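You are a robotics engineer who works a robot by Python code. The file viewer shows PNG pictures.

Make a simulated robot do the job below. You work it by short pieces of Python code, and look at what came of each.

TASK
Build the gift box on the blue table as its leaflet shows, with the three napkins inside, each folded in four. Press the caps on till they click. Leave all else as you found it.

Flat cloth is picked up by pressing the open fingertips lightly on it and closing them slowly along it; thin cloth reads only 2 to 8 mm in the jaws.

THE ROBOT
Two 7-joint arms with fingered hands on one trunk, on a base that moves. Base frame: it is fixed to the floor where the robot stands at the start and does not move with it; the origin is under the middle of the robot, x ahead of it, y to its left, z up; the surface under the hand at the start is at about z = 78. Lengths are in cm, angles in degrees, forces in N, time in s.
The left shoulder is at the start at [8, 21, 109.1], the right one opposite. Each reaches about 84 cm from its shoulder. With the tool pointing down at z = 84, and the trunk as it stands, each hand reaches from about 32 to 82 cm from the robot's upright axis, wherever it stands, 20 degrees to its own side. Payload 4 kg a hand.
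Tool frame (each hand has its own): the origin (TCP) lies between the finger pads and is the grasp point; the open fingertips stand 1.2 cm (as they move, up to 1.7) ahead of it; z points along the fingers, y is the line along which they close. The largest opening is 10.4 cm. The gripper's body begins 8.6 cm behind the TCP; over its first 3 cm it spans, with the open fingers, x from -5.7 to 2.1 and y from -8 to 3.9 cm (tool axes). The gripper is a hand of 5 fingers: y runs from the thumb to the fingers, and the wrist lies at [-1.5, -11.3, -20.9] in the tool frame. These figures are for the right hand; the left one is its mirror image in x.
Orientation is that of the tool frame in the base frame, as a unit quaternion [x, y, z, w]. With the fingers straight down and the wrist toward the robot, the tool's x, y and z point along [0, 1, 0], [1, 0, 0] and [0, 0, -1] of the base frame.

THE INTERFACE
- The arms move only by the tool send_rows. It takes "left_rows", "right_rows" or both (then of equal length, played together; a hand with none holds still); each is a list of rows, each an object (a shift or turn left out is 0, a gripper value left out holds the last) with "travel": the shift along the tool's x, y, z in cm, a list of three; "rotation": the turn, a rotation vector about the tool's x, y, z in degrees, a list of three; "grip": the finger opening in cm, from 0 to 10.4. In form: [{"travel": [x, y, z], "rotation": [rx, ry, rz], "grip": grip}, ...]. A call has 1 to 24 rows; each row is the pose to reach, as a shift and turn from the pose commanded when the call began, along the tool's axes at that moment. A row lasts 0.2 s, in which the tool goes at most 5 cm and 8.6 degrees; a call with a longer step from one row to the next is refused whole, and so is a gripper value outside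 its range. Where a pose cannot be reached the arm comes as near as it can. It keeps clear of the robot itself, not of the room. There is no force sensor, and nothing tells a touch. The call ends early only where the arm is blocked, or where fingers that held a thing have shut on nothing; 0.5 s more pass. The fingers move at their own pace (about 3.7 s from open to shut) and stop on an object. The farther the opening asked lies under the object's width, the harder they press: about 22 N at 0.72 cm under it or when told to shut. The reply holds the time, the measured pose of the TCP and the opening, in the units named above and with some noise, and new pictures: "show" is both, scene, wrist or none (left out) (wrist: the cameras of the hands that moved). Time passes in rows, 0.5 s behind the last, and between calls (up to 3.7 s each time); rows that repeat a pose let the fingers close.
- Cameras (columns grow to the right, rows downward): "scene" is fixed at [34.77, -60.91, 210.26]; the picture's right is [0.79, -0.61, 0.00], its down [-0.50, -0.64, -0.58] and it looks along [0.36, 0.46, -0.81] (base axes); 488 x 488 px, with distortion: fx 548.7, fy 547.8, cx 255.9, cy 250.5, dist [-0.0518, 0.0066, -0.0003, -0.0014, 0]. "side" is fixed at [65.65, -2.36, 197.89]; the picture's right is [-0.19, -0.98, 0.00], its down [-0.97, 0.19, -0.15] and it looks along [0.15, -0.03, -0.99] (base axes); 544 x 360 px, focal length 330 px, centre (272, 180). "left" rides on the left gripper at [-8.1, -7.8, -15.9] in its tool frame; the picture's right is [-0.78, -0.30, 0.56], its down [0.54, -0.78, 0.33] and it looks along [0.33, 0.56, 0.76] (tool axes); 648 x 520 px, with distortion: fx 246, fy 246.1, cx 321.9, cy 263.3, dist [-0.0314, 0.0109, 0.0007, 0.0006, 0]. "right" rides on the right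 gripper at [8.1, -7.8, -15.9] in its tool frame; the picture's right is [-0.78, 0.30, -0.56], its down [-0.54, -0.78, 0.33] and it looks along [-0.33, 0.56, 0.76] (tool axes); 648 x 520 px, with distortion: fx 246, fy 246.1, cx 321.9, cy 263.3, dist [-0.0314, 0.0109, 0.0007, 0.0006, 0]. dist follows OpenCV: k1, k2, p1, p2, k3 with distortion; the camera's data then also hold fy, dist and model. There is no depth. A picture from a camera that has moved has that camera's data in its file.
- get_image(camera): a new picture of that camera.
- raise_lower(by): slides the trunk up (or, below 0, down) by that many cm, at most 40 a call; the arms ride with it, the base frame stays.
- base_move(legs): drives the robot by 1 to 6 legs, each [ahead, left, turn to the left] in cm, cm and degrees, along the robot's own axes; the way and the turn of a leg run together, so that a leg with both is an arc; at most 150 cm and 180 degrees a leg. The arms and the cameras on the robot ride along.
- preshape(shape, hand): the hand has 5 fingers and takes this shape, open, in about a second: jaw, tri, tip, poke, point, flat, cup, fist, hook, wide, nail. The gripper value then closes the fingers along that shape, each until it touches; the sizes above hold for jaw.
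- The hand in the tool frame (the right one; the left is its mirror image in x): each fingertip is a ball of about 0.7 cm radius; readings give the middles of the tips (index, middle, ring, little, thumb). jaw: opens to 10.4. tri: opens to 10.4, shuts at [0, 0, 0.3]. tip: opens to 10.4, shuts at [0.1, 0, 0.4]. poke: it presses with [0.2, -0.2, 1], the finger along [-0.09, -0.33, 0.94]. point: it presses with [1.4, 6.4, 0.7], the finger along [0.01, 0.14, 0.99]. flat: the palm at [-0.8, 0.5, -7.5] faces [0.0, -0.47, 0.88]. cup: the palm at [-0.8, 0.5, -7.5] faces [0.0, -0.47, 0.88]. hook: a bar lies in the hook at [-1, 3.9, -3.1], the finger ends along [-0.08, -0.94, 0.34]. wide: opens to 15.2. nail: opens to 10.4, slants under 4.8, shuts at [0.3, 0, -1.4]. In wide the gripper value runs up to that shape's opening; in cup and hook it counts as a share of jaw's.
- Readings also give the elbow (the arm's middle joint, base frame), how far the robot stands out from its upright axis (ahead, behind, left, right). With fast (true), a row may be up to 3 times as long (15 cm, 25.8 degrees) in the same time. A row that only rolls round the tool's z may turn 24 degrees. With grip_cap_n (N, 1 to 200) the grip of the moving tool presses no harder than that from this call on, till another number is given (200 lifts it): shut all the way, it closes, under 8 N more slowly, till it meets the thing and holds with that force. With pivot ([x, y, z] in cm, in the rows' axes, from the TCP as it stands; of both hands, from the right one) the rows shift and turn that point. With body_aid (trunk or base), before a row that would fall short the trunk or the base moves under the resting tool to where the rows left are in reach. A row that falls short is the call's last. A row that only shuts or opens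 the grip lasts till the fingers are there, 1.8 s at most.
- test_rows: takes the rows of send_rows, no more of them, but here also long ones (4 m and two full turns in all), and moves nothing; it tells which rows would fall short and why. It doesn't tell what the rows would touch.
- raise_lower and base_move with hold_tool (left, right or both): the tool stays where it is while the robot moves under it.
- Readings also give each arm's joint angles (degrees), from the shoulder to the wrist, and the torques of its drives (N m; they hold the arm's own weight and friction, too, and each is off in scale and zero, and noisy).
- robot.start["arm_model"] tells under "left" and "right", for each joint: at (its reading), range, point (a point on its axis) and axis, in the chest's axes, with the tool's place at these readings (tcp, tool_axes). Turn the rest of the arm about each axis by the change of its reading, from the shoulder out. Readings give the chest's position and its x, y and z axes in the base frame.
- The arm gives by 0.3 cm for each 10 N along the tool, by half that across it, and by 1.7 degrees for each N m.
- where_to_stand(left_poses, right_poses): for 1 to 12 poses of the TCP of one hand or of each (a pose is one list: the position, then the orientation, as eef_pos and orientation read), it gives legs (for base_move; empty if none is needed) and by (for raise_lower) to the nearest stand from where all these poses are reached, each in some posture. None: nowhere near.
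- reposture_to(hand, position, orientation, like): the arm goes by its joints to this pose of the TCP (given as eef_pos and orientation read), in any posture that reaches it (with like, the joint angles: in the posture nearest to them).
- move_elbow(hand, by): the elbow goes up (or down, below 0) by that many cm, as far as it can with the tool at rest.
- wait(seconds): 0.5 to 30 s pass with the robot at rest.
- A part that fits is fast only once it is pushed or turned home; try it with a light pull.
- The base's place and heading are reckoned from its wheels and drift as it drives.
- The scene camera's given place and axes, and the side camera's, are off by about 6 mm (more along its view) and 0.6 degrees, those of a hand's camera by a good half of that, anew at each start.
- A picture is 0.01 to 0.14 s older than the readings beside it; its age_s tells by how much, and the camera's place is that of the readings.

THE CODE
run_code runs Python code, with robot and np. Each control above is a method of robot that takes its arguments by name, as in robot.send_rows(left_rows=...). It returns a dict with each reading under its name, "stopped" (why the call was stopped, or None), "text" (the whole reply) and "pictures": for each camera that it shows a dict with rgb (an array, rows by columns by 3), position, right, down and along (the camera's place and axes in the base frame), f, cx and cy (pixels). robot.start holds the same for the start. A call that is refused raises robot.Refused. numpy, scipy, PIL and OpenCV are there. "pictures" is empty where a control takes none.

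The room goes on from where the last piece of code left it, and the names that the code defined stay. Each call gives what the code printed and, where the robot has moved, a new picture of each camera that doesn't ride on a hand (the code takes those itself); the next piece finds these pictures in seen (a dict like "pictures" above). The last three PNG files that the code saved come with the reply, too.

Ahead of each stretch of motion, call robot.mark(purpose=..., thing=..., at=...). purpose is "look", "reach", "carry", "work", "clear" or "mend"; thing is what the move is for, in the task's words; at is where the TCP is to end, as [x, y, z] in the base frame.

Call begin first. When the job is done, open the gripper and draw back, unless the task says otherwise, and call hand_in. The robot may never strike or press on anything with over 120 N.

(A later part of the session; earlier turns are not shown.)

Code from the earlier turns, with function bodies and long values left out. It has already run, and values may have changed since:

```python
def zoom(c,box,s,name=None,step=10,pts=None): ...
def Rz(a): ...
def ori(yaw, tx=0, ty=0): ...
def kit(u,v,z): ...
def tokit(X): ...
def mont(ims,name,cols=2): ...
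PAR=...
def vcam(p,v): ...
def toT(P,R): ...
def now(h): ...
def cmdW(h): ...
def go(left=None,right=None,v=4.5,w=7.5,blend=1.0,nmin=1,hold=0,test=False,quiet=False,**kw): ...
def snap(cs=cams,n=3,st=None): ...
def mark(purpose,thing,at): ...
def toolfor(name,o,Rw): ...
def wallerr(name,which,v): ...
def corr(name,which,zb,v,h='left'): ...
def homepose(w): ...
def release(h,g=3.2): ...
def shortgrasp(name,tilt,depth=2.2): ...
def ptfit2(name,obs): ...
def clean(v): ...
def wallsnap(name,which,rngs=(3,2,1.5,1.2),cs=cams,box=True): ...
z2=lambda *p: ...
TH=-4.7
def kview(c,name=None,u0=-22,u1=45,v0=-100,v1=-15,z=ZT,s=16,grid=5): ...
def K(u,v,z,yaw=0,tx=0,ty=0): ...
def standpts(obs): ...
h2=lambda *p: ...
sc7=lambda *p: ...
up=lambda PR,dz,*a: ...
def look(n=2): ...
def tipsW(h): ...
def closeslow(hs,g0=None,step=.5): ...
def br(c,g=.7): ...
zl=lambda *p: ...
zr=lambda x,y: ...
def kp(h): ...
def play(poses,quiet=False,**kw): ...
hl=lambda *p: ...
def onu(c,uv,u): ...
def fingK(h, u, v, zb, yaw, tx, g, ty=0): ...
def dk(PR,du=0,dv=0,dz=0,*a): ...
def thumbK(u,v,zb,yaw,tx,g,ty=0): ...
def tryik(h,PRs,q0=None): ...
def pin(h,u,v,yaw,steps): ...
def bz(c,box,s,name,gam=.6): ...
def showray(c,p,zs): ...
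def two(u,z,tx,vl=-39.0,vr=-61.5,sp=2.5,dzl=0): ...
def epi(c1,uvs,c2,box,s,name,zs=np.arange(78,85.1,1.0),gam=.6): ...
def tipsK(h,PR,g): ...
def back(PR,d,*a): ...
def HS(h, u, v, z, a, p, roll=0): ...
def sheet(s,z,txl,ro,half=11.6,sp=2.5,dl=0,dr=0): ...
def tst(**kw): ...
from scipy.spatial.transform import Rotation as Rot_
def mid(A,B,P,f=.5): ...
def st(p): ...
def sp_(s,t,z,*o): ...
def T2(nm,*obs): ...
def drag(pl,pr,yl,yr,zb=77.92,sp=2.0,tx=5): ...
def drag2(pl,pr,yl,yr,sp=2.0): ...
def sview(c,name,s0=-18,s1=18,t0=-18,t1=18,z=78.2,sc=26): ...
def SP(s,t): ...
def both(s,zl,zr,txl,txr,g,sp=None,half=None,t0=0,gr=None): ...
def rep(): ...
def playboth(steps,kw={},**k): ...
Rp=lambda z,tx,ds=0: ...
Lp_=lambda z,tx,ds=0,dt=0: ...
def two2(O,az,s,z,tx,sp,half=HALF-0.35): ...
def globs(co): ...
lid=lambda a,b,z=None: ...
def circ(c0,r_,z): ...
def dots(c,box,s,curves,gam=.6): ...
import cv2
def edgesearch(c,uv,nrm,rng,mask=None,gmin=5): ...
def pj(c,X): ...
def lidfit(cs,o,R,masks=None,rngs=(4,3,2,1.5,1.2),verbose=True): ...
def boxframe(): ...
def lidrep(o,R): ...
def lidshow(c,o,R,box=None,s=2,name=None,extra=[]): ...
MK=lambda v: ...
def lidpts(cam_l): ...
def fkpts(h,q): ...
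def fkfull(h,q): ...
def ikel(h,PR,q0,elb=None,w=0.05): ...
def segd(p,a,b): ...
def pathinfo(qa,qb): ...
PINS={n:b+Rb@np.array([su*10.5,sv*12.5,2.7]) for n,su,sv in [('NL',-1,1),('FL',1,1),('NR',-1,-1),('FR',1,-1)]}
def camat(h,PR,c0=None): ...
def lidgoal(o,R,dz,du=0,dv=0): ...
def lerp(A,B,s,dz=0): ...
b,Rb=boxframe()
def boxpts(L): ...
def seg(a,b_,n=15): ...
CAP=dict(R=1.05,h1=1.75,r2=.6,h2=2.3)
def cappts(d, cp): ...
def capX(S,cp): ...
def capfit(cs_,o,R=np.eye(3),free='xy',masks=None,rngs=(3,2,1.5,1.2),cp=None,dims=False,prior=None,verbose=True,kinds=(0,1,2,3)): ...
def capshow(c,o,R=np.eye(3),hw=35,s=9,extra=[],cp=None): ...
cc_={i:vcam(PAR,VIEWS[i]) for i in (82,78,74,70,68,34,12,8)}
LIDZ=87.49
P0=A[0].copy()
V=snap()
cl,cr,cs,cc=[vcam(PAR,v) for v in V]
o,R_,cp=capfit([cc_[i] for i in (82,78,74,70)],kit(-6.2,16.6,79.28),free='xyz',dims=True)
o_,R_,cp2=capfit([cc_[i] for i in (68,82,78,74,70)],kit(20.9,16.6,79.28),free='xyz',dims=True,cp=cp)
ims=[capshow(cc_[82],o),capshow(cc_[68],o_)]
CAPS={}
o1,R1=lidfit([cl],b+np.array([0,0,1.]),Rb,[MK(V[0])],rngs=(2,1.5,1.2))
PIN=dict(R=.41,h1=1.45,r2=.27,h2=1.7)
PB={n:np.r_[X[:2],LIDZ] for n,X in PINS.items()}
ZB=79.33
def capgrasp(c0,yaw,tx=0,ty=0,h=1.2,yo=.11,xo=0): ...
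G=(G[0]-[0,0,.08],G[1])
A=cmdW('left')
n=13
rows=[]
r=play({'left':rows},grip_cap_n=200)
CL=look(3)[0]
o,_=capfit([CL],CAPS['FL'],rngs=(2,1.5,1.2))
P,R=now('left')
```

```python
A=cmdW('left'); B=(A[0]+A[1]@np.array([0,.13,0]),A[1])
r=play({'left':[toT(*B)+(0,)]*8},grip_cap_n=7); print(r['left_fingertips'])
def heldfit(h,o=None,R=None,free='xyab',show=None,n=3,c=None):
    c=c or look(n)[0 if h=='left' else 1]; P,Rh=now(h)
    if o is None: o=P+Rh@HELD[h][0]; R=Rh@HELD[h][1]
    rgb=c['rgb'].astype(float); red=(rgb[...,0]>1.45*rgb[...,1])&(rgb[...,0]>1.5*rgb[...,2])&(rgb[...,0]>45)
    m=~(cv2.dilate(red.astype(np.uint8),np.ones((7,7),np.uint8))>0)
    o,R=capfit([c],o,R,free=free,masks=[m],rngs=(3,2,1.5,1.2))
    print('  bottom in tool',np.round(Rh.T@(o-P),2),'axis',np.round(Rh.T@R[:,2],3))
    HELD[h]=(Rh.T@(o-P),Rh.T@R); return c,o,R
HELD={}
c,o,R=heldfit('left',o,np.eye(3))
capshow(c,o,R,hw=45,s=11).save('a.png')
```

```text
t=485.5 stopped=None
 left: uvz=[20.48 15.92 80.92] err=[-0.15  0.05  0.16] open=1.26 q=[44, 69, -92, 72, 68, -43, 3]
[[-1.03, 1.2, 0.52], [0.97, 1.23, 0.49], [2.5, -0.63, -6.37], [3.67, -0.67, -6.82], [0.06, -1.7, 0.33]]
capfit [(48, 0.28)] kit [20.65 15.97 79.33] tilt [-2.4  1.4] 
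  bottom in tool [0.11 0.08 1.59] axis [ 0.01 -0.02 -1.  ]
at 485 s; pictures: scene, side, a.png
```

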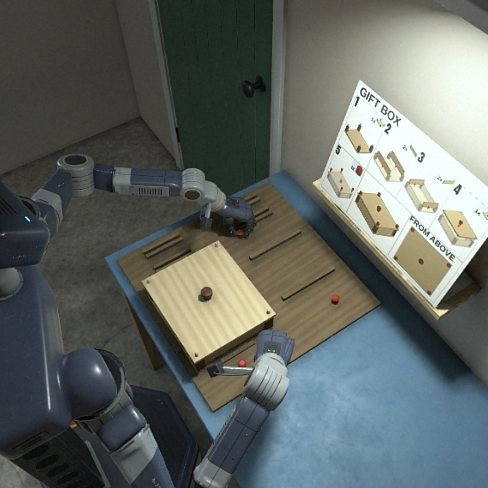

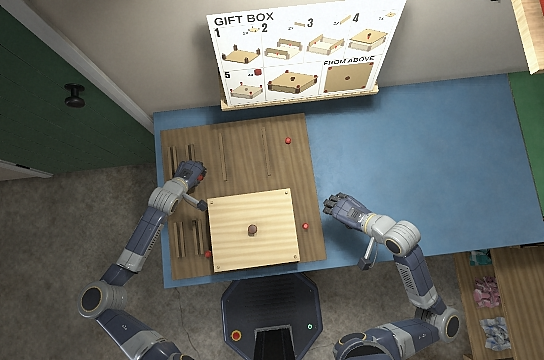

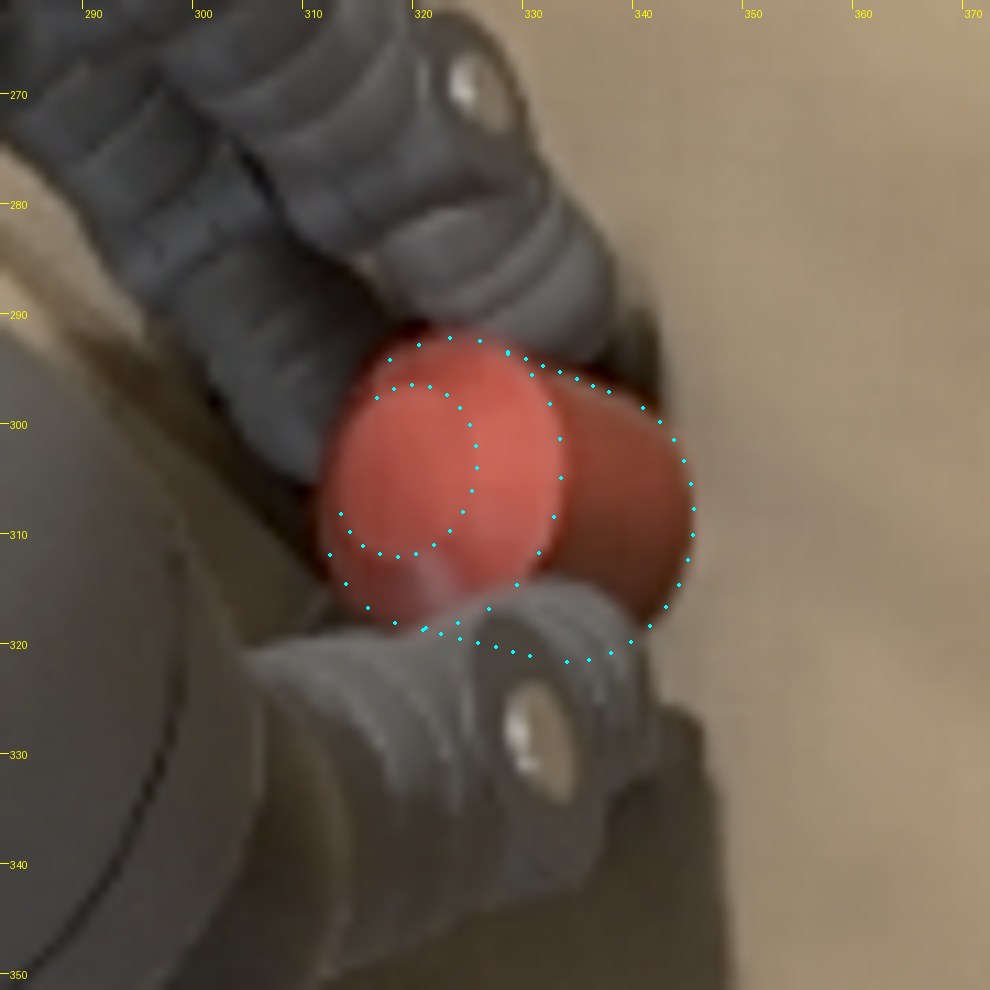

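```python
def capgoal(h,X,dyaw=0,level=True,gain=1.0):
    P,Rh=now(h); Pc,Rc=cmdW(h); o=P+Rh@HELD[h][0]; ax=(Rh@HELD[h][1])[:,2]
    rv=np.cross(ax,[0,0,1.]); D=Rz(dyaw)@(Rot_.from_rotvec(rv*gain).as_matrix() if level else np.eye(3))
    return X+D@(P-o)+(Pc-P), D@Rc
Hv=capgoal('left',PB['FL']+[0,0,2.4],gain=.6); print(tokit(Hv[0]))
A=cmdW('left'); mark('carry','far left cap',Hv[0]-[0,0,2.4])
wp=[(A[0]+[0,0,1],A[1],0,1),(A[0]+[0,0,7],A[1],0),lerp(A,Hv,.45)[:2],Hv+(0,2)]
wp[2]=(np.r_[wp[2][0][:2],Hv[0][2]+1.2],wp[2][1],0)
r=go(left=wp,v=3,grip_cap_n=7); print(r['left_fingertips'])
V=snap(); cl,cr,cs,cc=[vcam(PAR,v) for v in V]
c,o,R=heldfit('left',c=cl)
print('cap bottom - pin base',np.round(Rz(TH).T@(o-PB['FL']),2))
def pinpts(c,X): 
    S=cappts(np.array(c['position'])-X,PIN); return X+capX(S,PIN)[0]
def nopin(c): return c
mont([capshow(cl,o,R,hw=50,s=9,extra=[pinpts(cl,PB['FL'])]),capshow(cr,o,R,hw=25,s=18,extra=[pinpts(cr,PB['FL'])])],'a.png')
```

```text
[10.3  11.37 91.32]
t=487.8 stopped=None
 left: uvz=[10.21 11.3  91.45] err=[-0.09 -0.07  0.13] open=1.26 q=[51, 80, -89, 103, 64, -59, 28]
[[-1.03, 1.2, 0.52], [0.97, 1.23, 0.49], [2.52, -0.53, -6.38], [3.7, -0.64, -6.93], [0.06, -1.7, 0.33]]
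capfit [(40, 0.32)] kit [10.32 11.39 89.86] tilt [-0.4  0.1] 
  bottom in tool [0.13 0.05 1.59] axis [-0. -0. -1.]
cap bottom - pin base [ 0.04 -0.09  2.37]
at 488 s; pictures: scene, side, a.png
```

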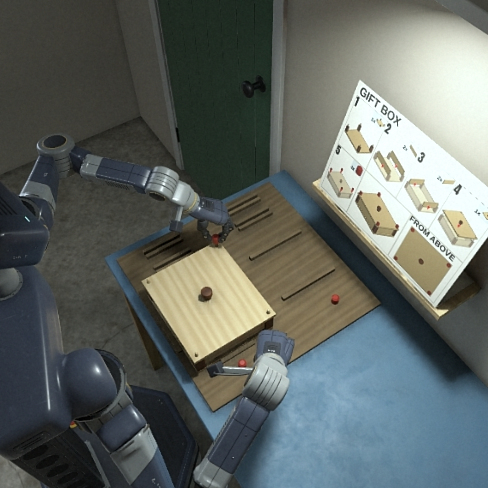

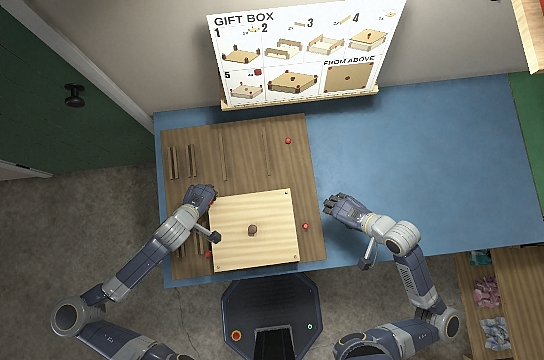

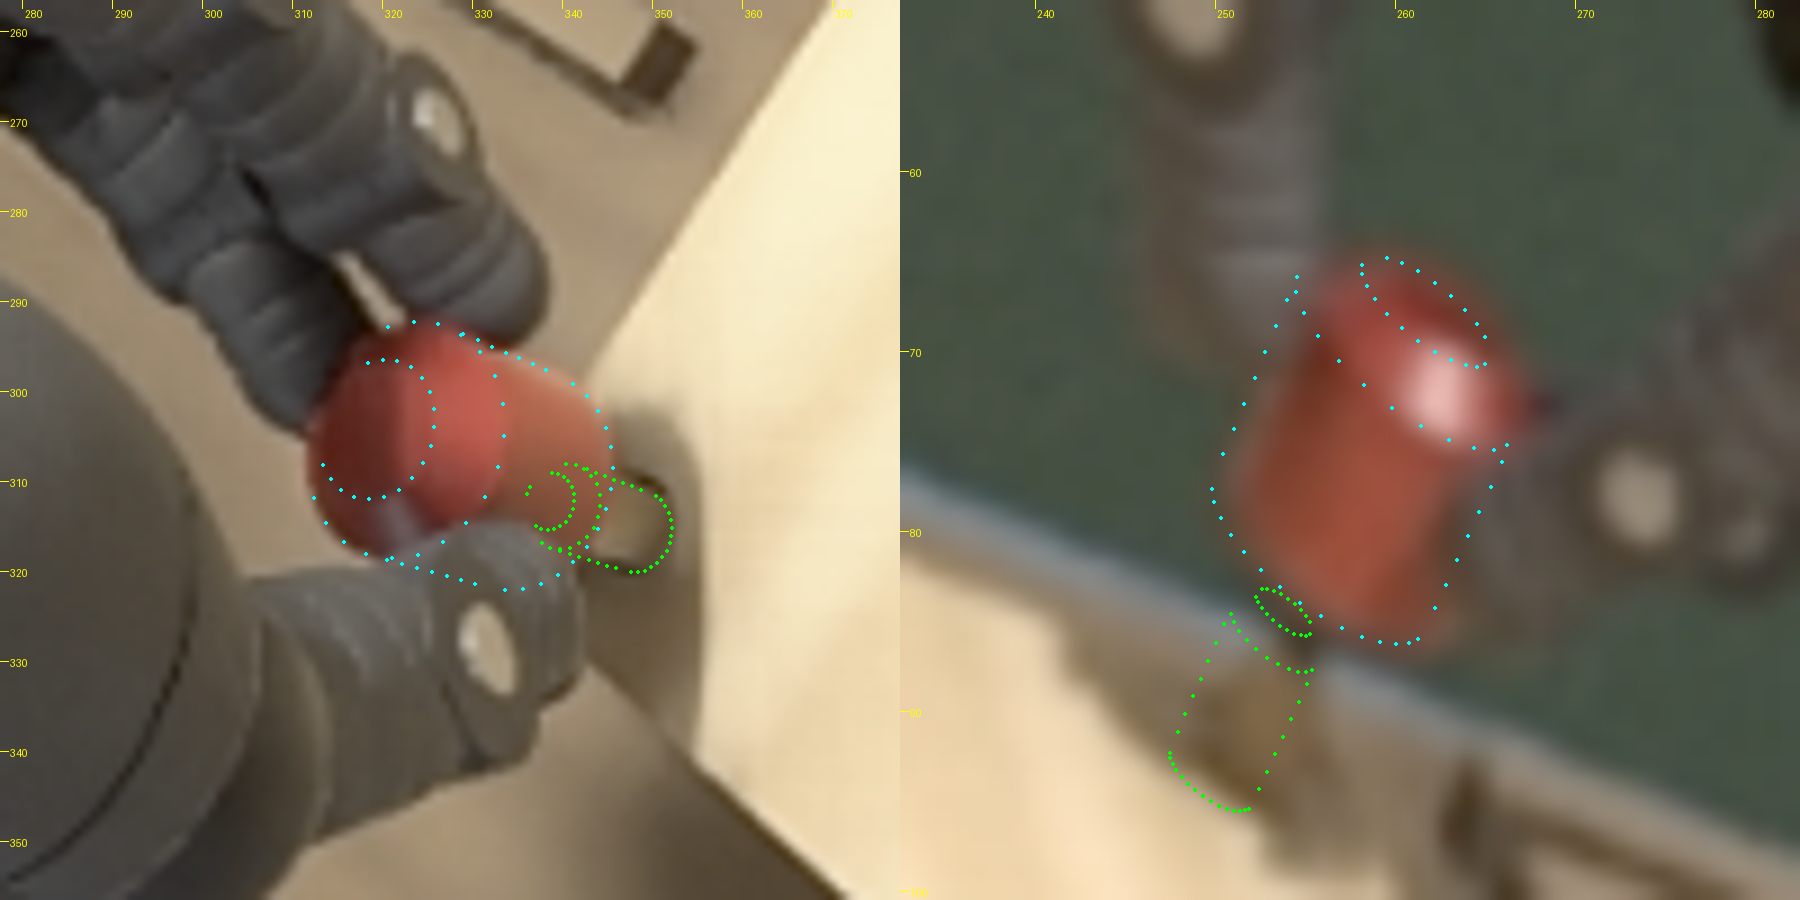

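```python
HELD['left']=(np.array([.09,.02,1.54]),HELD['left'][1])
A=cmdW('left'); B=capgoal('left',PB['FL']+[0,0,2.0],level=False); C_=(B[0]-[0,0,1.15],B[1])
mark('carry','far left cap',B[0]-[0,0,2])
r=play({'left':[toT(*B)+(0,)]*2+[toT(*lerp(B,C_,s))+(0,) for s in (.2,.4,.6,.8,1)]},grip_cap_n=7); print(r['left_fingertips'])
CL,CR,CS,CC=look(3)
c,o,R=heldfit('left',c=CL)
print('cap bottom - pin base',np.round(Rz(TH).T@(o-PB['FL']),2))
mont([capshow(CL,o,R,hw=50,s=9,extra=[pinpts(CL,PB['FL'])]),capshow(CR,o,R,hw=25,s=18,extra=[pinpts(CR,PB['FL'])])],'a.png')
```

```text
t=489.5 stopped=None
 left: uvz=[10.2  11.38 89.94] err=[-0.1  -0.11  0.19] open=1.26 q=[52, 78, -91, 103, 62, -58, 28]
[[-1.03, 1.2, 0.52], [0.97, 1.23, 0.49], [2.52, -0.53, -6.38], [3.7, -0.64, -6.93], [0.06, -1.7, 0.33]]
capfit [(42, 0.23)] kit [10.29 11.41 88.4 ] tilt [-0.5  1.5] 
  bottom in tool [0.07 0.05 1.54] axis [ 0.02 -0.01 -1.  ]
cap bottom - pin base [ 0.01 -0.07  0.91]
at 490 s; pictures: scene, side, a.png
```

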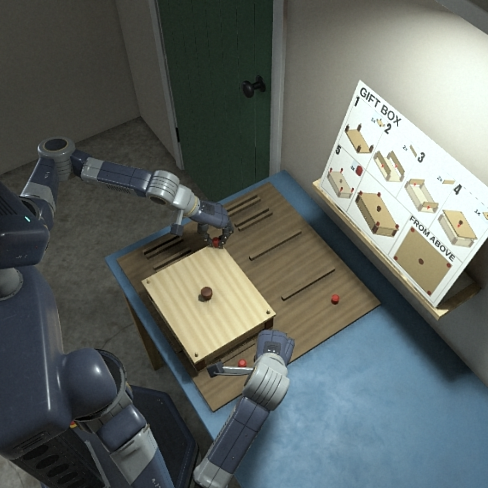

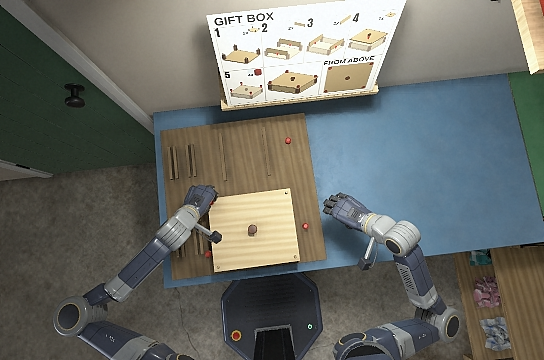

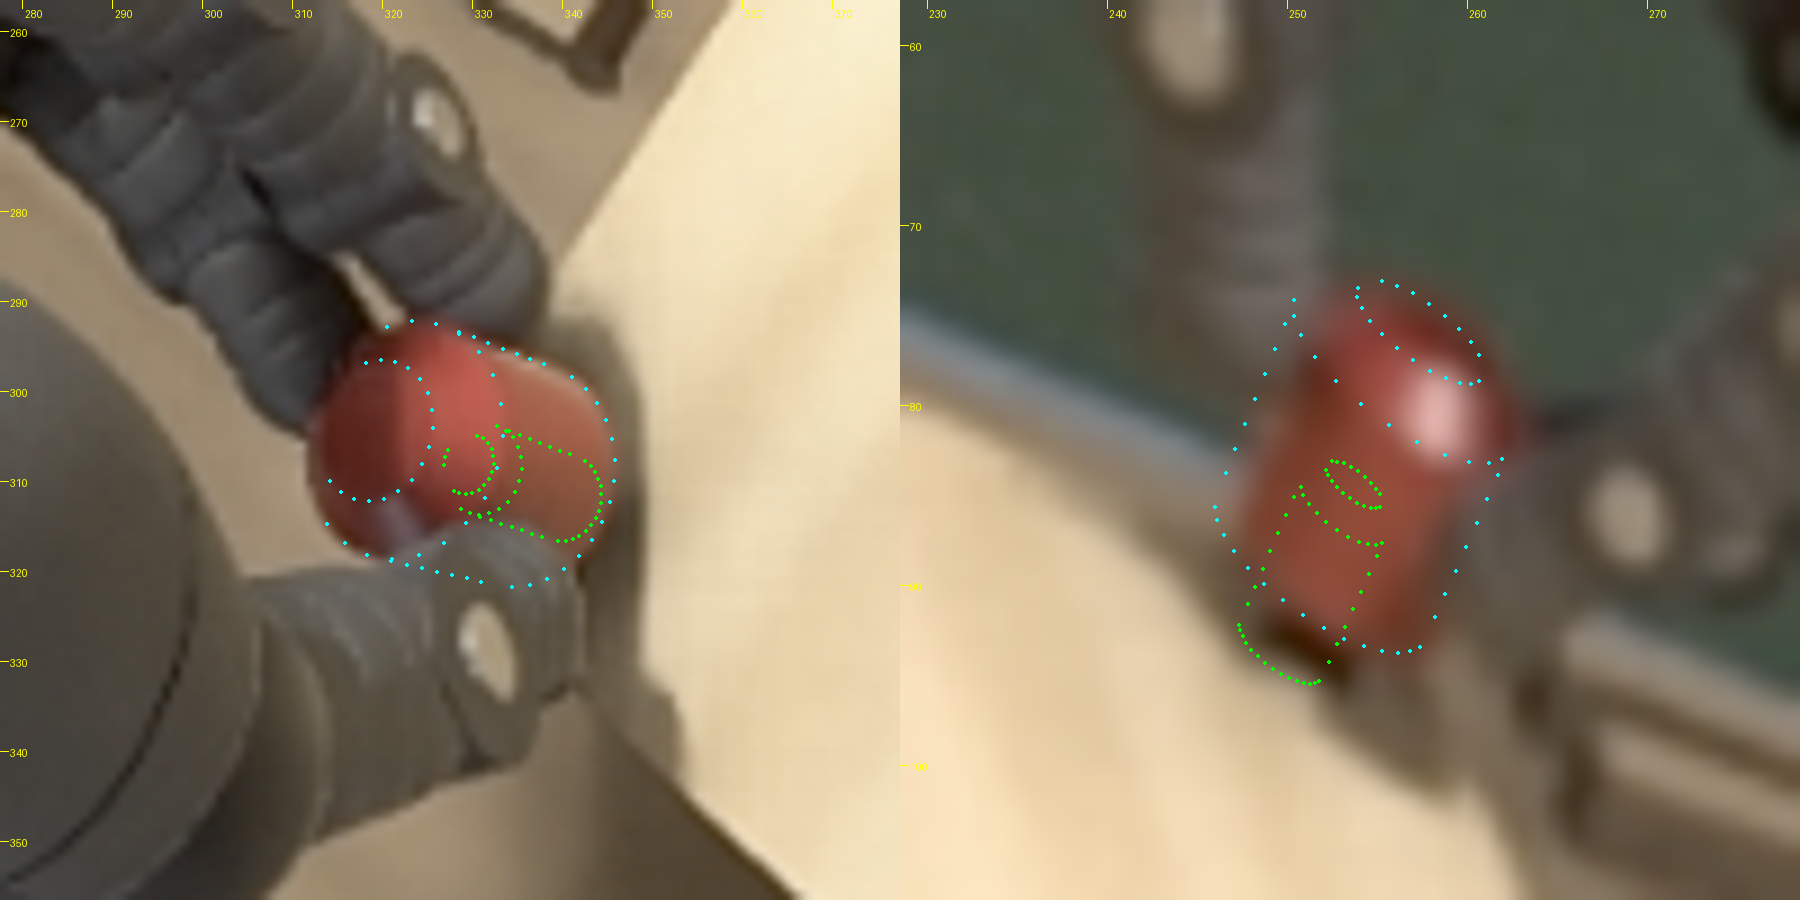

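```python
def capz(h,n,c=None,z0=None,show=True):
    c=c or look(3)[0 if h=='left' else 1]; P,Rh=now(h)
    rgb=c['rgb'].astype(float); red=(rgb[...,0]>1.4*rgb[...,1])&(rgb[...,0]>1.45*rgb[...,2])&(rgb[...,0]>40)
    m=~(cv2.dilate(red.astype(np.uint8),np.ones((7,7),np.uint8))>0)
    best=[]
    for z in ([z0] if z0 is not None else [0,.3,.6]):
        o,R=capfit([c],PB[n]+[0,0,z],free='z',masks=[m],rngs=(3,2,1.5,1.2),verbose=False); best.append(o[2]-LIDZ)
    o=PB[n]+[0,0,np.median(best)]
    print(n,'cap bottom over lid',np.round(best,2),' in tool z',round(float((Rh.T@(o-P))[2]),2)); return c,o
A=cmdW('left'); mark('work','far left cap',A[0]-[0,0,.9])
r=play({'left':[toT(A[0]-np.array([0,0,d]),A[1])+(0,) for d in (.2,.4,.6,.8,1.0,1.2)]},grip_cap_n=16); print(r['left_fingertips'],r['left_joint torques'])
print(r['text'][:600])
c,o=capz('left','FL'); CR=look(3)[1]
mont([capshow(c,o,hw=50,s=9),capshow(CR,o,hw=25,s=18)],'a.png')
```

```text
t=491.0 stopped=None
 left: uvz=[10.24 11.38 89.05] err=[-0.06 -0.11  0.5 ] open=1.07 q=[52, 77, -92, 102, 60, -57, 28]
[[-1.03, 1.0, 0.4], [0.96, 1.23, 0.41], [2.51, -0.38, -6.47], [3.7, -0.44, -7.19], [0.0, -1.48, 0.35]] [-0.35, 11.72, 3.27, 0.56, -0.12, 0.21, 0.0]
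clock: 491.0
left_eef_pos: [80.33, 14.96, 89.23]
left_orientation: [0.878, 0.479, 0.002, 0.005]
left_opening: 1.07
left_shape: tri
left_fingertips: [[-1.03, 1.0, 0.4], [0.96, 1.23, 0.41], [2.51, -0.38, -6.47], [3.7, -0.44, -7.19], [0.0, -1.48, 0.35]]
left_joint angles: [51.9, 76.8, -91.6, 102.4, 60.0, -57.1, 28.0]
left_joint torques: [-0.35, 11.72, 3.27, 0.56, -0.12, 0.21, 0.0]
left_elbow: [56.0, 48.4, 109.0]
right_eef_pos: [67.7, -22.4, 96.04]
right_orientation: [0.397, 0.916, 0.057, 0.024]
right_opening: 3.77
right_shape: jaw
right_fingertips: [[0.61, 2.65, 0.44], [-1.05, 2.68, 0.36], [-2.8,
FL cap bottom over lid [0.25 0.25 0.25]  in tool z 1.31
at 491 s; pictures: scene, side, a.png
```

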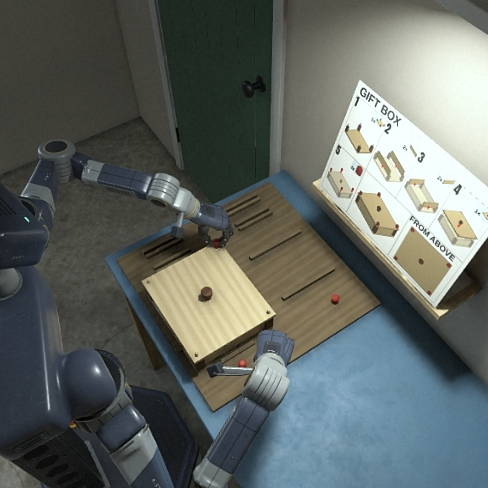

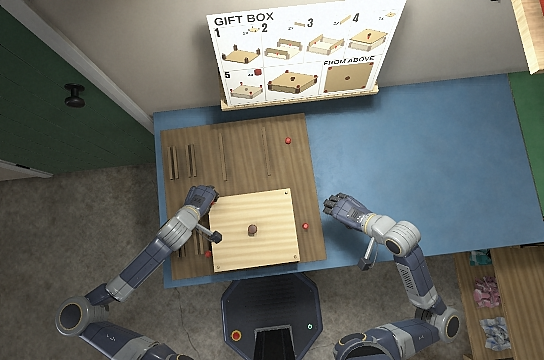

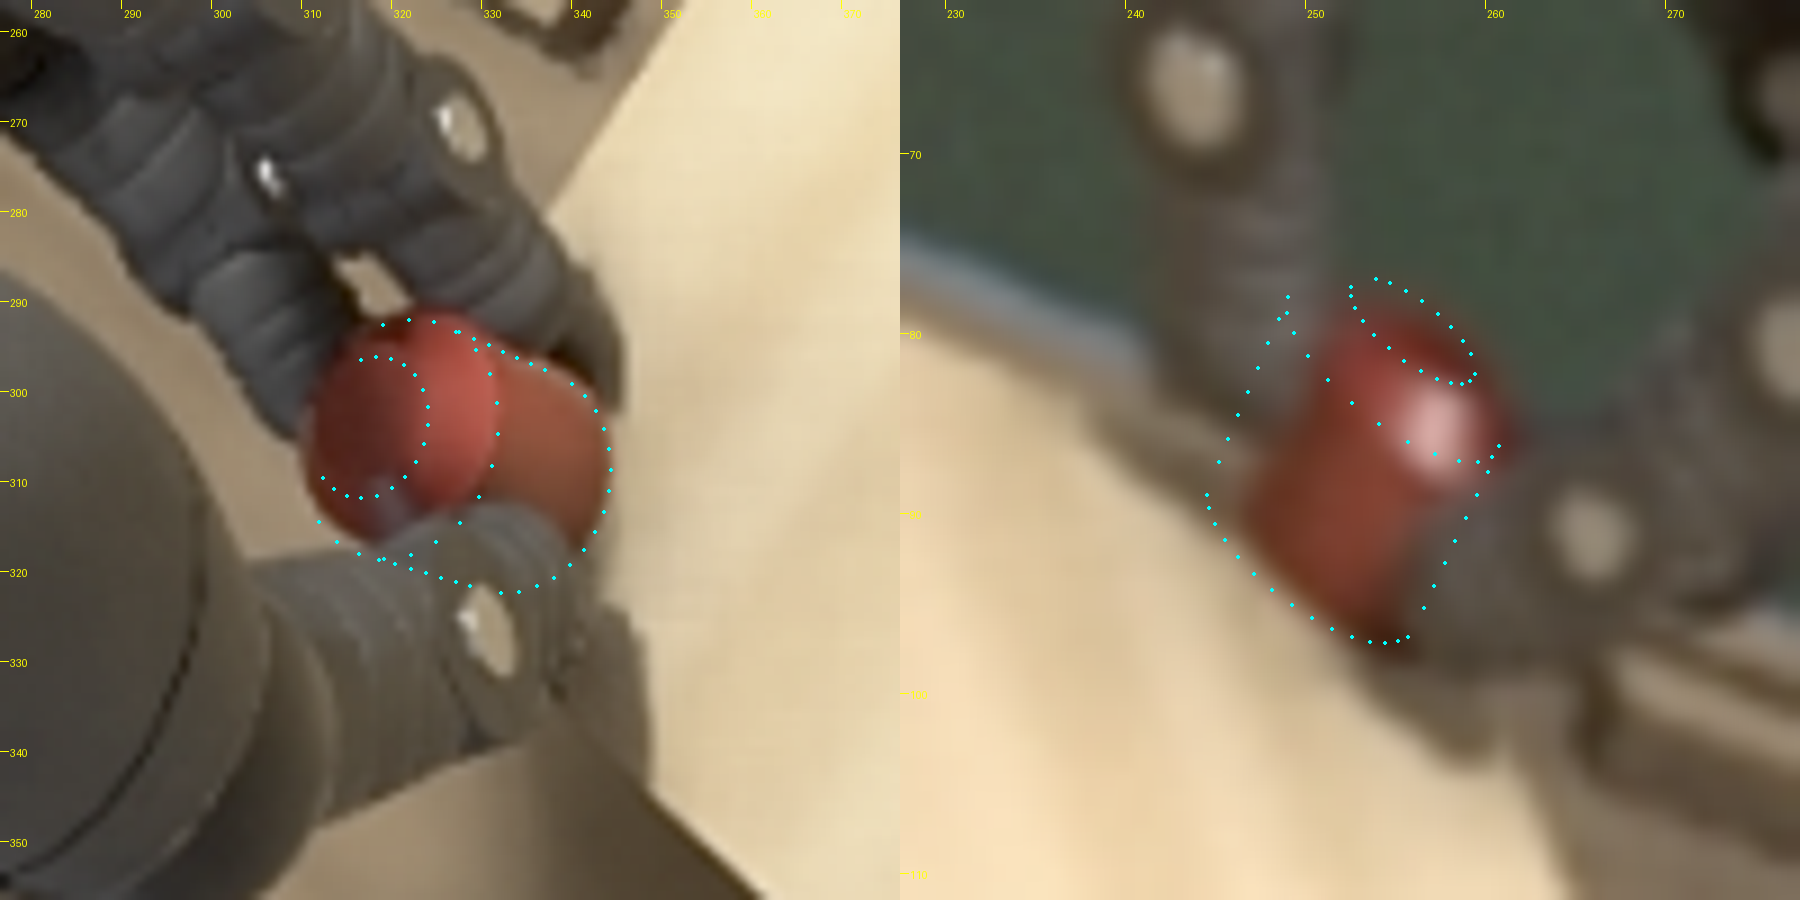

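```python
A=cmdW('left')
r=play({'left':[toT(A[0]-np.array([0,0,d]),A[1])+(0,) for d in (.2,.4,.6)]},grip_cap_n=200); print(r['left_fingertips'],r['left_joint torques'])
c,o=capz('left','FL'); CR=look(3)[1]
mont([capshow(c,o,hw=50,s=9),capshow(CR,o,hw=25,s=18)],'a.png')
```

```text
t=491.8 stopped=None
 left: uvz=[10.22 11.34 88.83] err=[-0.08 -0.15  0.87] open=0.93 q=[52, 76, -92, 102, 59, -57, 28]
[[-1.07, 0.91, 0.4], [0.88, 1.2, 0.43], [2.51, -0.38, -6.47], [3.7, -0.44, -7.19], [0.1, -1.4, 0.22]] [-1.24, 9.18, 0.22, -0.61, -0.05, -0.15, -0.06]
FL cap bottom over lid [0.06 0.06 0.06]  in tool z 1.27
at 492 s; pictures: scene, side, a.png
```

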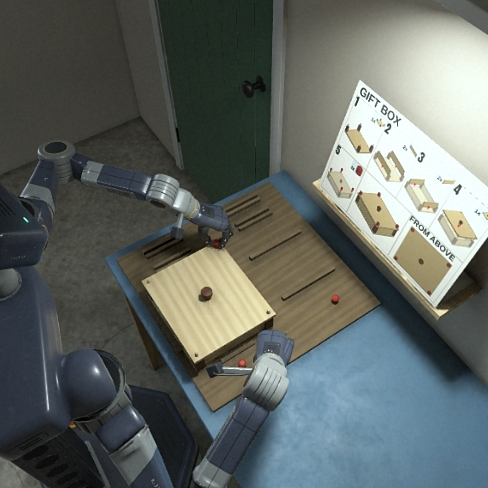

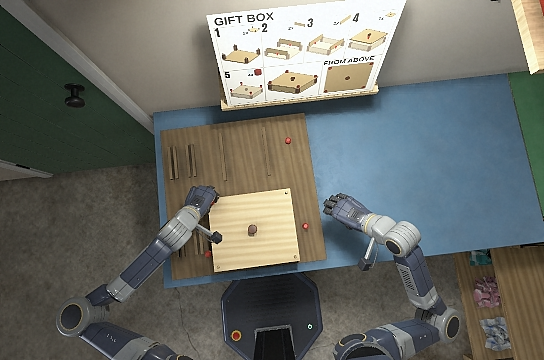

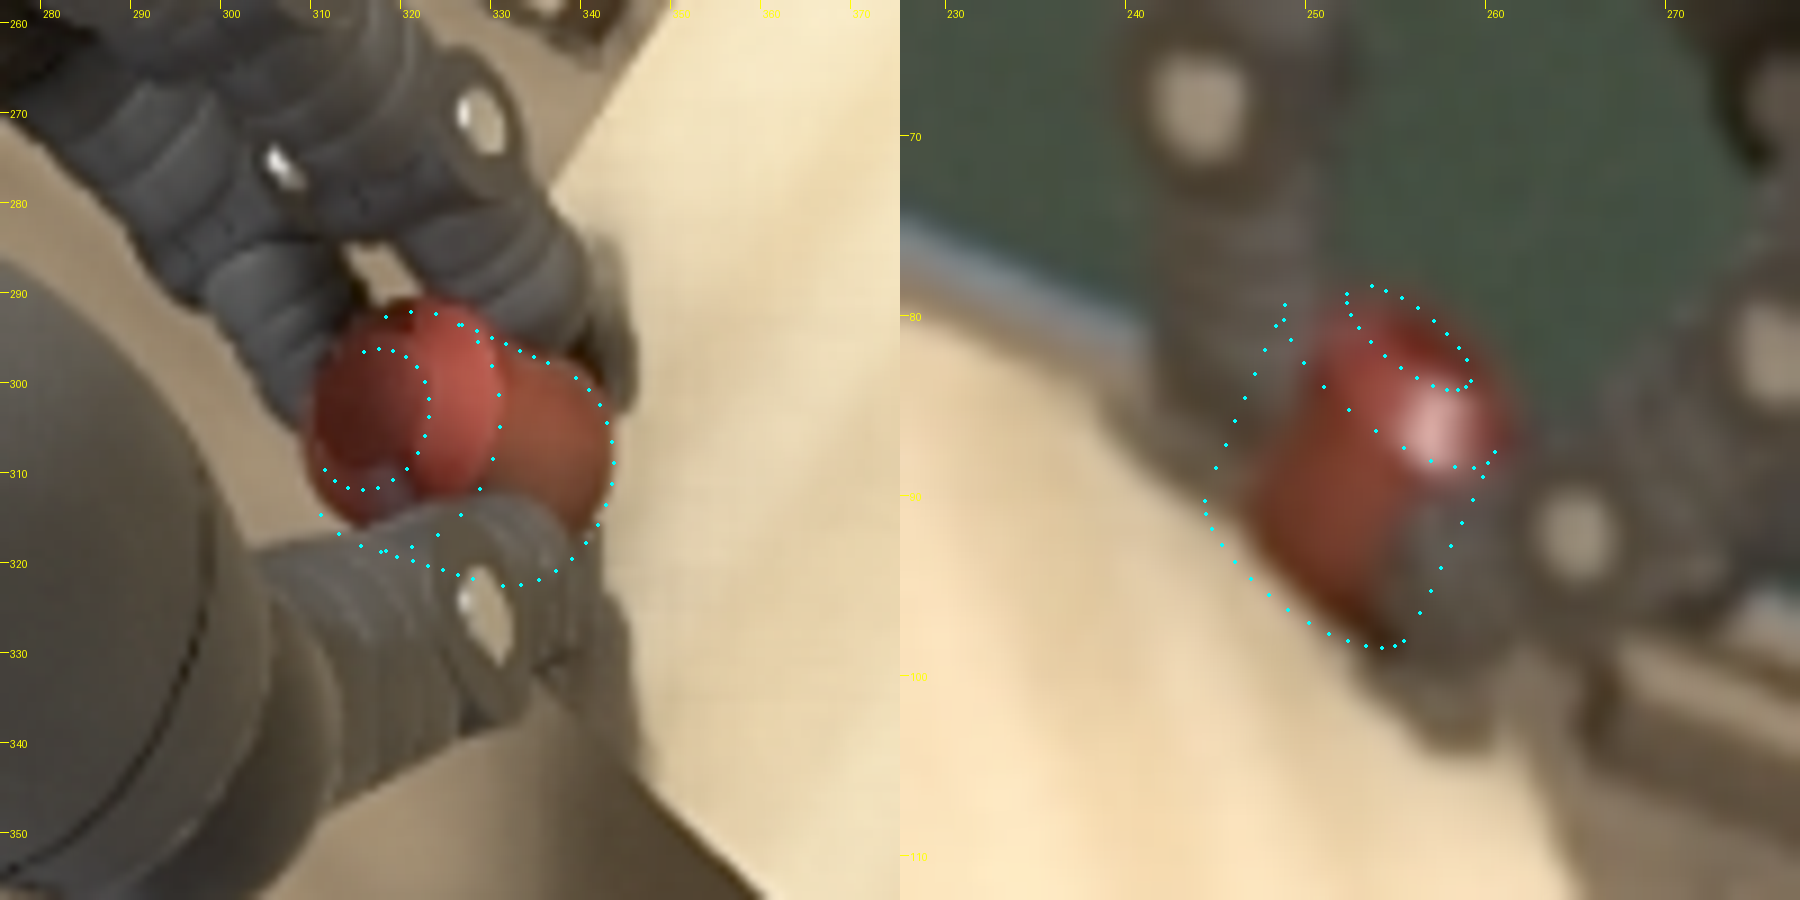

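```python
CRa=look(6)[1]; CLa=c
A=cmdW('left')
r=play({'left':[toT(A[0]-np.array([0,0,d]),A[1])+(0,) for d in (.25,.5,.75)]},grip_cap_n=200); print(r['left_fingertips'],r['left_joint torques'])
c,o=capz('left','FL'); CRb=look(6)[1]
mont([capshow(c,o,hw=50,s=6),capshow(CRa,PB['FL'],hw=20,s=15),capshow(CRb,PB['FL'],hw=20,s=15)],'a.png',3)
```

```text
t=492.7 stopped=None
 left: uvz=[10.29 11.32 88.48] err=[-0.01 -0.16  1.27] open=0.96 q=[52, 76, -92, 102, 58, -56, 28]
[[-1.16, 0.81, 0.27], [0.89, 1.23, 0.3], [2.51, -0.38, -6.47], [3.7, -0.44, -7.19], [0.13, -1.46, 0.32]] [-0.15, 7.14, -2.62, -1.35, 0.19, -1.02, -0.33]
FL cap bottom over lid [0.13 0.12 0.12]  in tool z 0.86
at 493 s; pictures: scene, side, a.png
```

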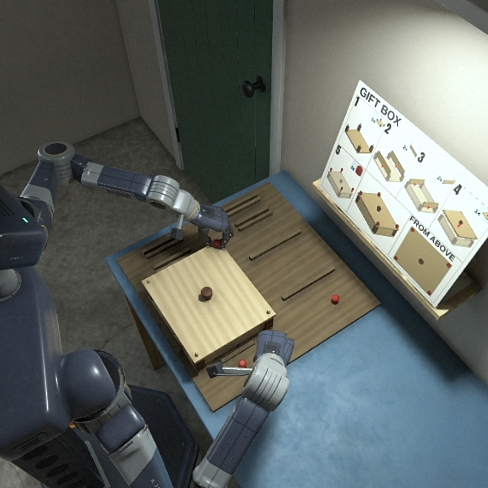

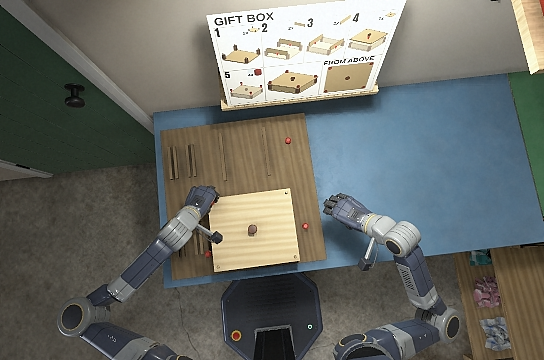

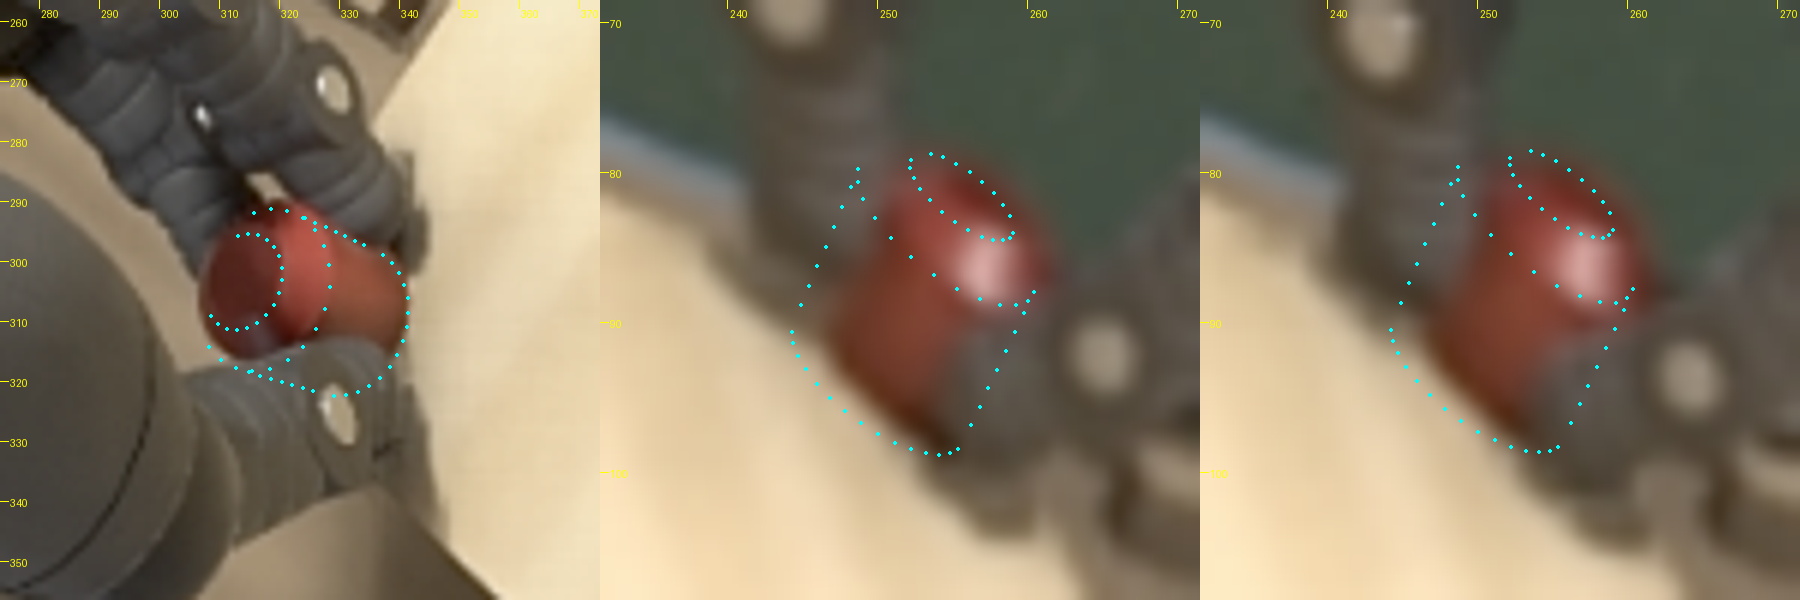

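```python
A=cmdW('left')
r=play({'left':[toT(A[0]+np.array([0,0,d]),A[1])+(0,) for d in (.4,.8,1.1,1.1,1.3,1.5,1.7,1.9,2.0)]},grip_cap_n=2); print(r['left_fingertips'],r['left_joint torques'])
c,o=capz('left','FL'); CRb=look(6)[1]
mont([capshow(c,o,hw=50,s=9),capshow(CRb,PB['FL'],hw=25,s=18)],'a.png',2)
```

```text
t=494.7 stopped=None
 left: uvz=[10.24 11.41 89.22] err=[-0.06 -0.07  0.01] open=1.11 q=[52, 78, -92, 102, 61, -57, 28]
[[-1.05, 1.22, 0.5], [0.92, 1.39, 0.41], [2.55, -0.63, -6.01], [3.65, -0.84, -6.56], [0.15, -1.7, 0.31]] [0.52, 15.74, 7.9, 1.09, -0.5, 0.83, 0.06]
FL cap bottom over lid [0.11 0.11 0.11]  in tool z 1.62
at 495 s; pictures: scene, side, a.png
```

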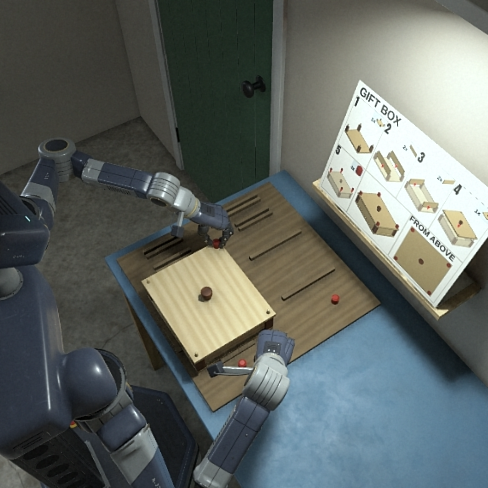

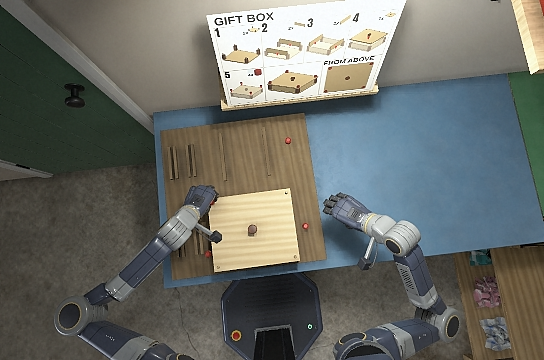

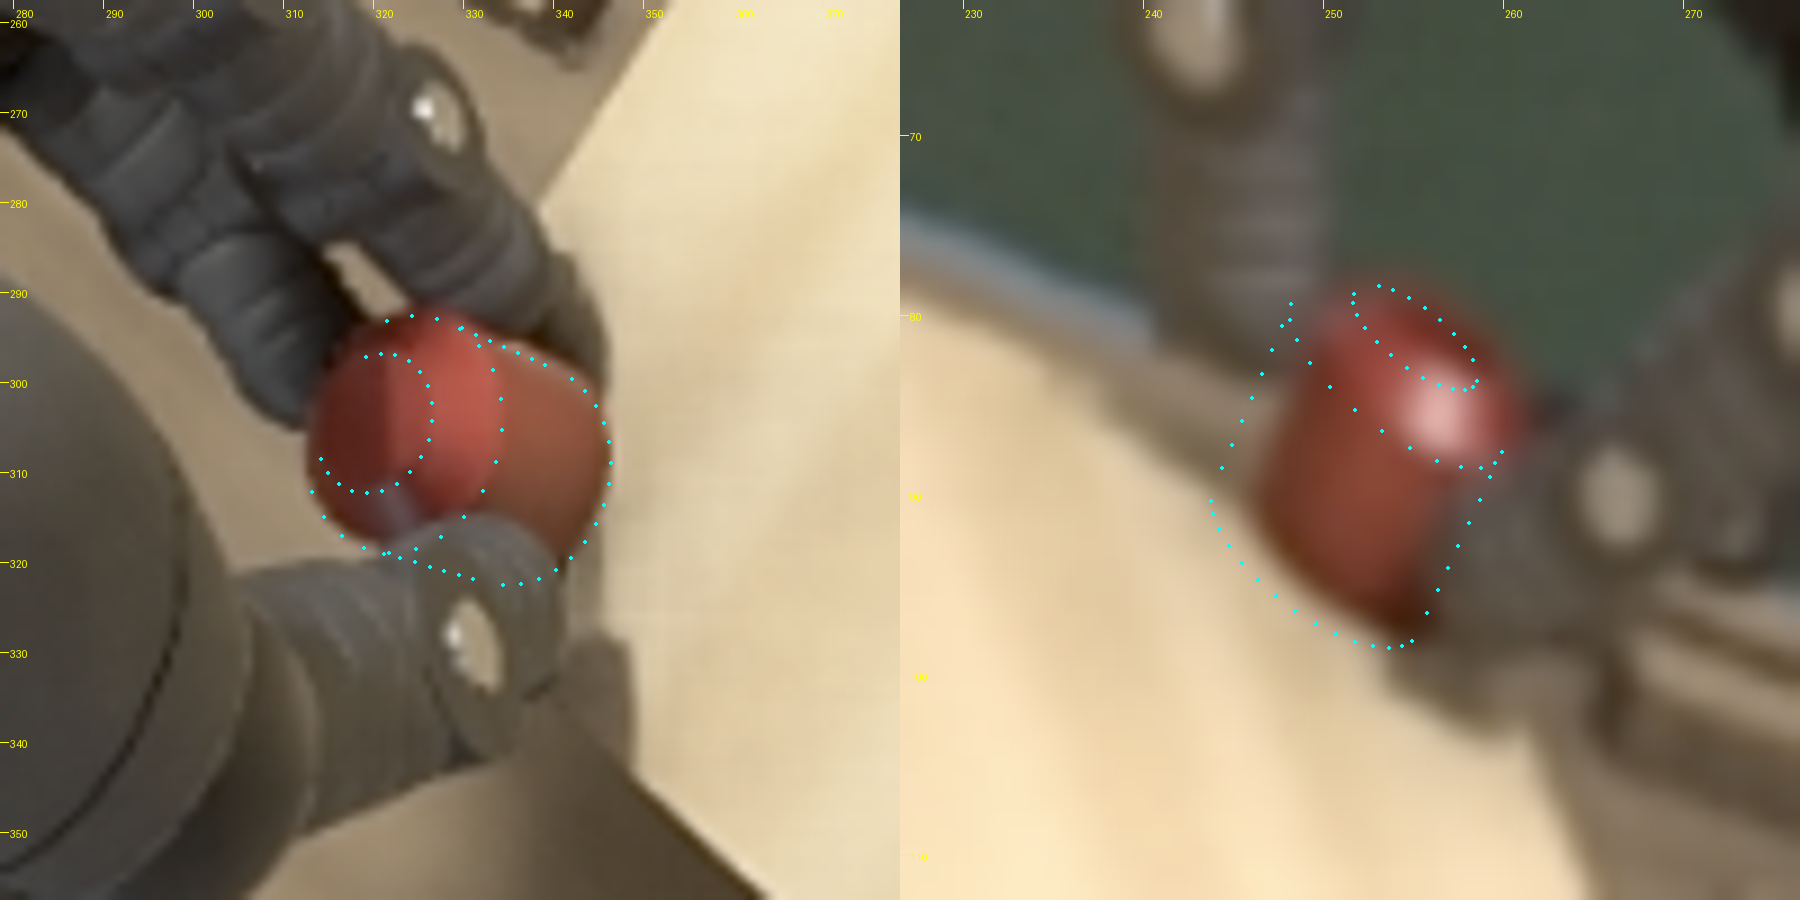

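```python
for ty in (11,-11): print(ty,np.round(Rz(TH).T@ori(TH,-2,ty)[:,2],2))
TYL=11 if (Rz(TH).T@ori(TH,-2,11)[:,2])[1]<0 else -11
CAPS['NL']=kit(-6.45,15.35,ZB)
G=capgrasp(CAPS['NL'],0,-2,TYL); Hn=(G[0]+Rz(TH)@np.array([0,.8,5]),G[1])
def placepose(G,c0,X,dyaw):
    D=Rz(dyaw); return X+D@(G[0]-c0),D@G[1]
tryik('left',[Hn,G]+[placepose(G,CAPS['NL'],PB['NL']+[0,0,dz],dy) for dy in (-40,-55,-70) for dz in (2.4,0)])
A=cmdW('left')
for dy in (-45,-60):
    tst(left=[(A[0]+[0,0,3],A[1]),(Hn[0]+[0,0,6],Hn[1]),Hn,G,(G[0]+[0,0,11],G[1]),placepose(G,CAPS['NL'],PB['NL']+[0,0,2.4],dy),placepose(G,CAPS['NL'],PB['NL']+[0,0,-1.2],dy)])
```

```text
11 [ 0.03  0.19 -0.98]
-11 [ 0.03 -0.19 -0.98]
[-6.6 16.2 85.8] (array([ 84.47,  78.81, -99.66, 141.39,  45.7 , -64.96,  67.75]), np.float64(0.00198300854781129), np.float64(5.6111149425597375), array([ 40.37,  55.17, 103.71]))
[-6.6 15.4 80.8] (array([  81.28,   78.68, -116.7 ,  138.14,   27.48,  -57.61,   78.64]), np.float64(0.0016632251140624801), np.float64(8.85986256112443), array([ 42.2 ,  54.98, 104.2 ]))
[-10.8  11.4  91.4] (array([ 80.56,  71.3 , -74.98, 137.1 ,  87.39, -73.44,  17.74]), np.float64(0.0014133158533159095), np.float64(9.89828862366852), array([42.1 , 53.65, 99.1 ]))
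[-10.8  11.4  89. ] (array([ 83.27,  68.43, -82.49, 137.34,  81.81, -70.42,  15.06]), np.float64(0.0015713357837185222), np.float64(9.664298889550793), array([40.64, 53.44, 97.93]))
[-10.7  11.4  91.4] (array([ 77.55,  70.93, -74.38, 130.11,  97.47, -75.6 ,  -0.88]), np.float64(0.0008636415466272882), np.float64(16.894399233961934), array([43.54, 53.27, 98.91]))
[-10.7  11.4  89. ] (array([ 79.91,  68.75, -80.85, 130.31,  93.33, -72.58,  -3.71]), np.float64(0.0009733809353774421), np.float64(16.69363737524057), array([42.27, 53.21, 98.04]))
[-10.7  11.4  91.4] (array([ 72.99,  73.35, -75.1 , 123.07, 106.71, -77.98, -17.15]), np.float64(0.0005084586491923387), np.float64(23.927906985724533), array([ 45.85,  53.03, 100.13]))
[-10.7  11.4  89. ] (array([ 74.76,  71.29, -80.56, 123.25, 103.26, -75.37, -19.89]), np.float64(0.0005584967214342138), np.float64(23.74986023853488), array([44.87, 53.04, 99.28]))
['17 rows; every row is in reach']
['19 rows; every row is in reach']
at 495 s; pictures: scene, side
```

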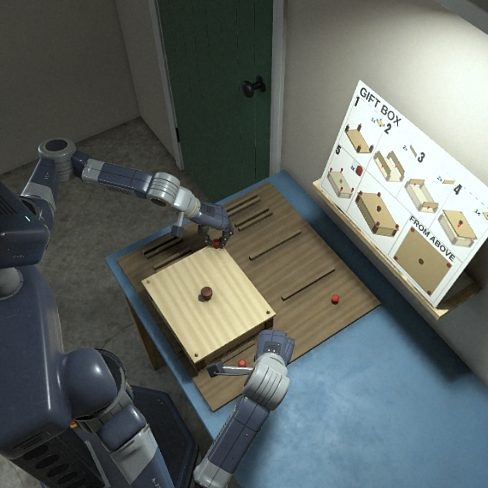

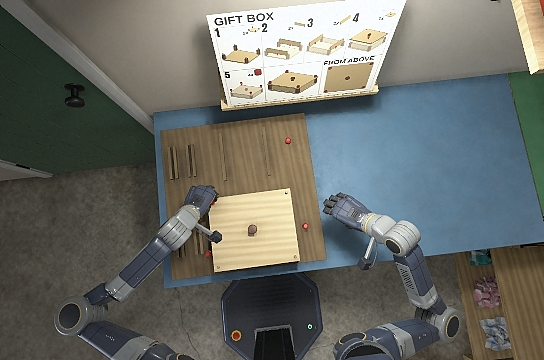

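```python
A=cmdW('left'); mark('clear','far left cap',A[0]+[0,0,3.5])
r=play({'left':[toT(A[0]+np.array([0,0,d]),A[1])+(3.6,) for d in (0,0,.1,.4,1.2)]},grip_cap_n=200,quiet=True); print(r['left_opening'])
mark('reach','near left cap',Hn[0])
r=go(left=[(A[0]+[0,0,3.5],A[1],3.4),K(1,16.5,92,-10,-2,-6)+(3.4,),(Hn[0]+Rz(TH)@np.array([.5,.6,3]),Hn[1],3.4),Hn+(3.4,2)],v=3.5)
V=snap(n=5); cl,cr,cs,cc=[vcam(PAR,v) for v in V]
CAPS['NL']=capfit([cl],CAPS['NL'])[0]
o,R=capfit([cl],PB['FL'],free='z',rngs=(2,1.5,1.2)); o,R=capfit([cl],PB['FL'],free='xy',rngs=(2,1.5,1.2));o,R=capfit([cl,cr,cs,cc],PB['FL'],free='xyz',rngs=(2,1.5,1.2))
zoom(cl,(0,0,648,520),2).save('b.png')
mont([capshow(cl,CAPS['NL'],hw=50,s=9),capshow(cl,PB['FL'],hw=25,s=18)],'a.png',2)
```

```text
3.44
t=499.9 stopped=None
 left: uvz=[-6.67 16.11 86.06] err=[-0.1  -0.1   0.23] open=3.26 q=[93, 63, -117, 138, 26, -62, 60]
capfit [(68, 0.23)] kit [-6.34 15.51 79.33] tilt [0. 0.] 
capfit [(52, 0.62)] kit [10.28 11.49 87.65] tilt [0. 0.] 
capfit [(57, 0.22)] kit [10.57 11.57 87.49] tilt [0. 0.] 
capfit [(57, 0.21), (55, 0.44), (51, 0.81), (53, 0.76)] kit [10.47 11.57 87.55] tilt [0. 0.]
at 500 s; pictures: scene, side, b.png, a.png
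```

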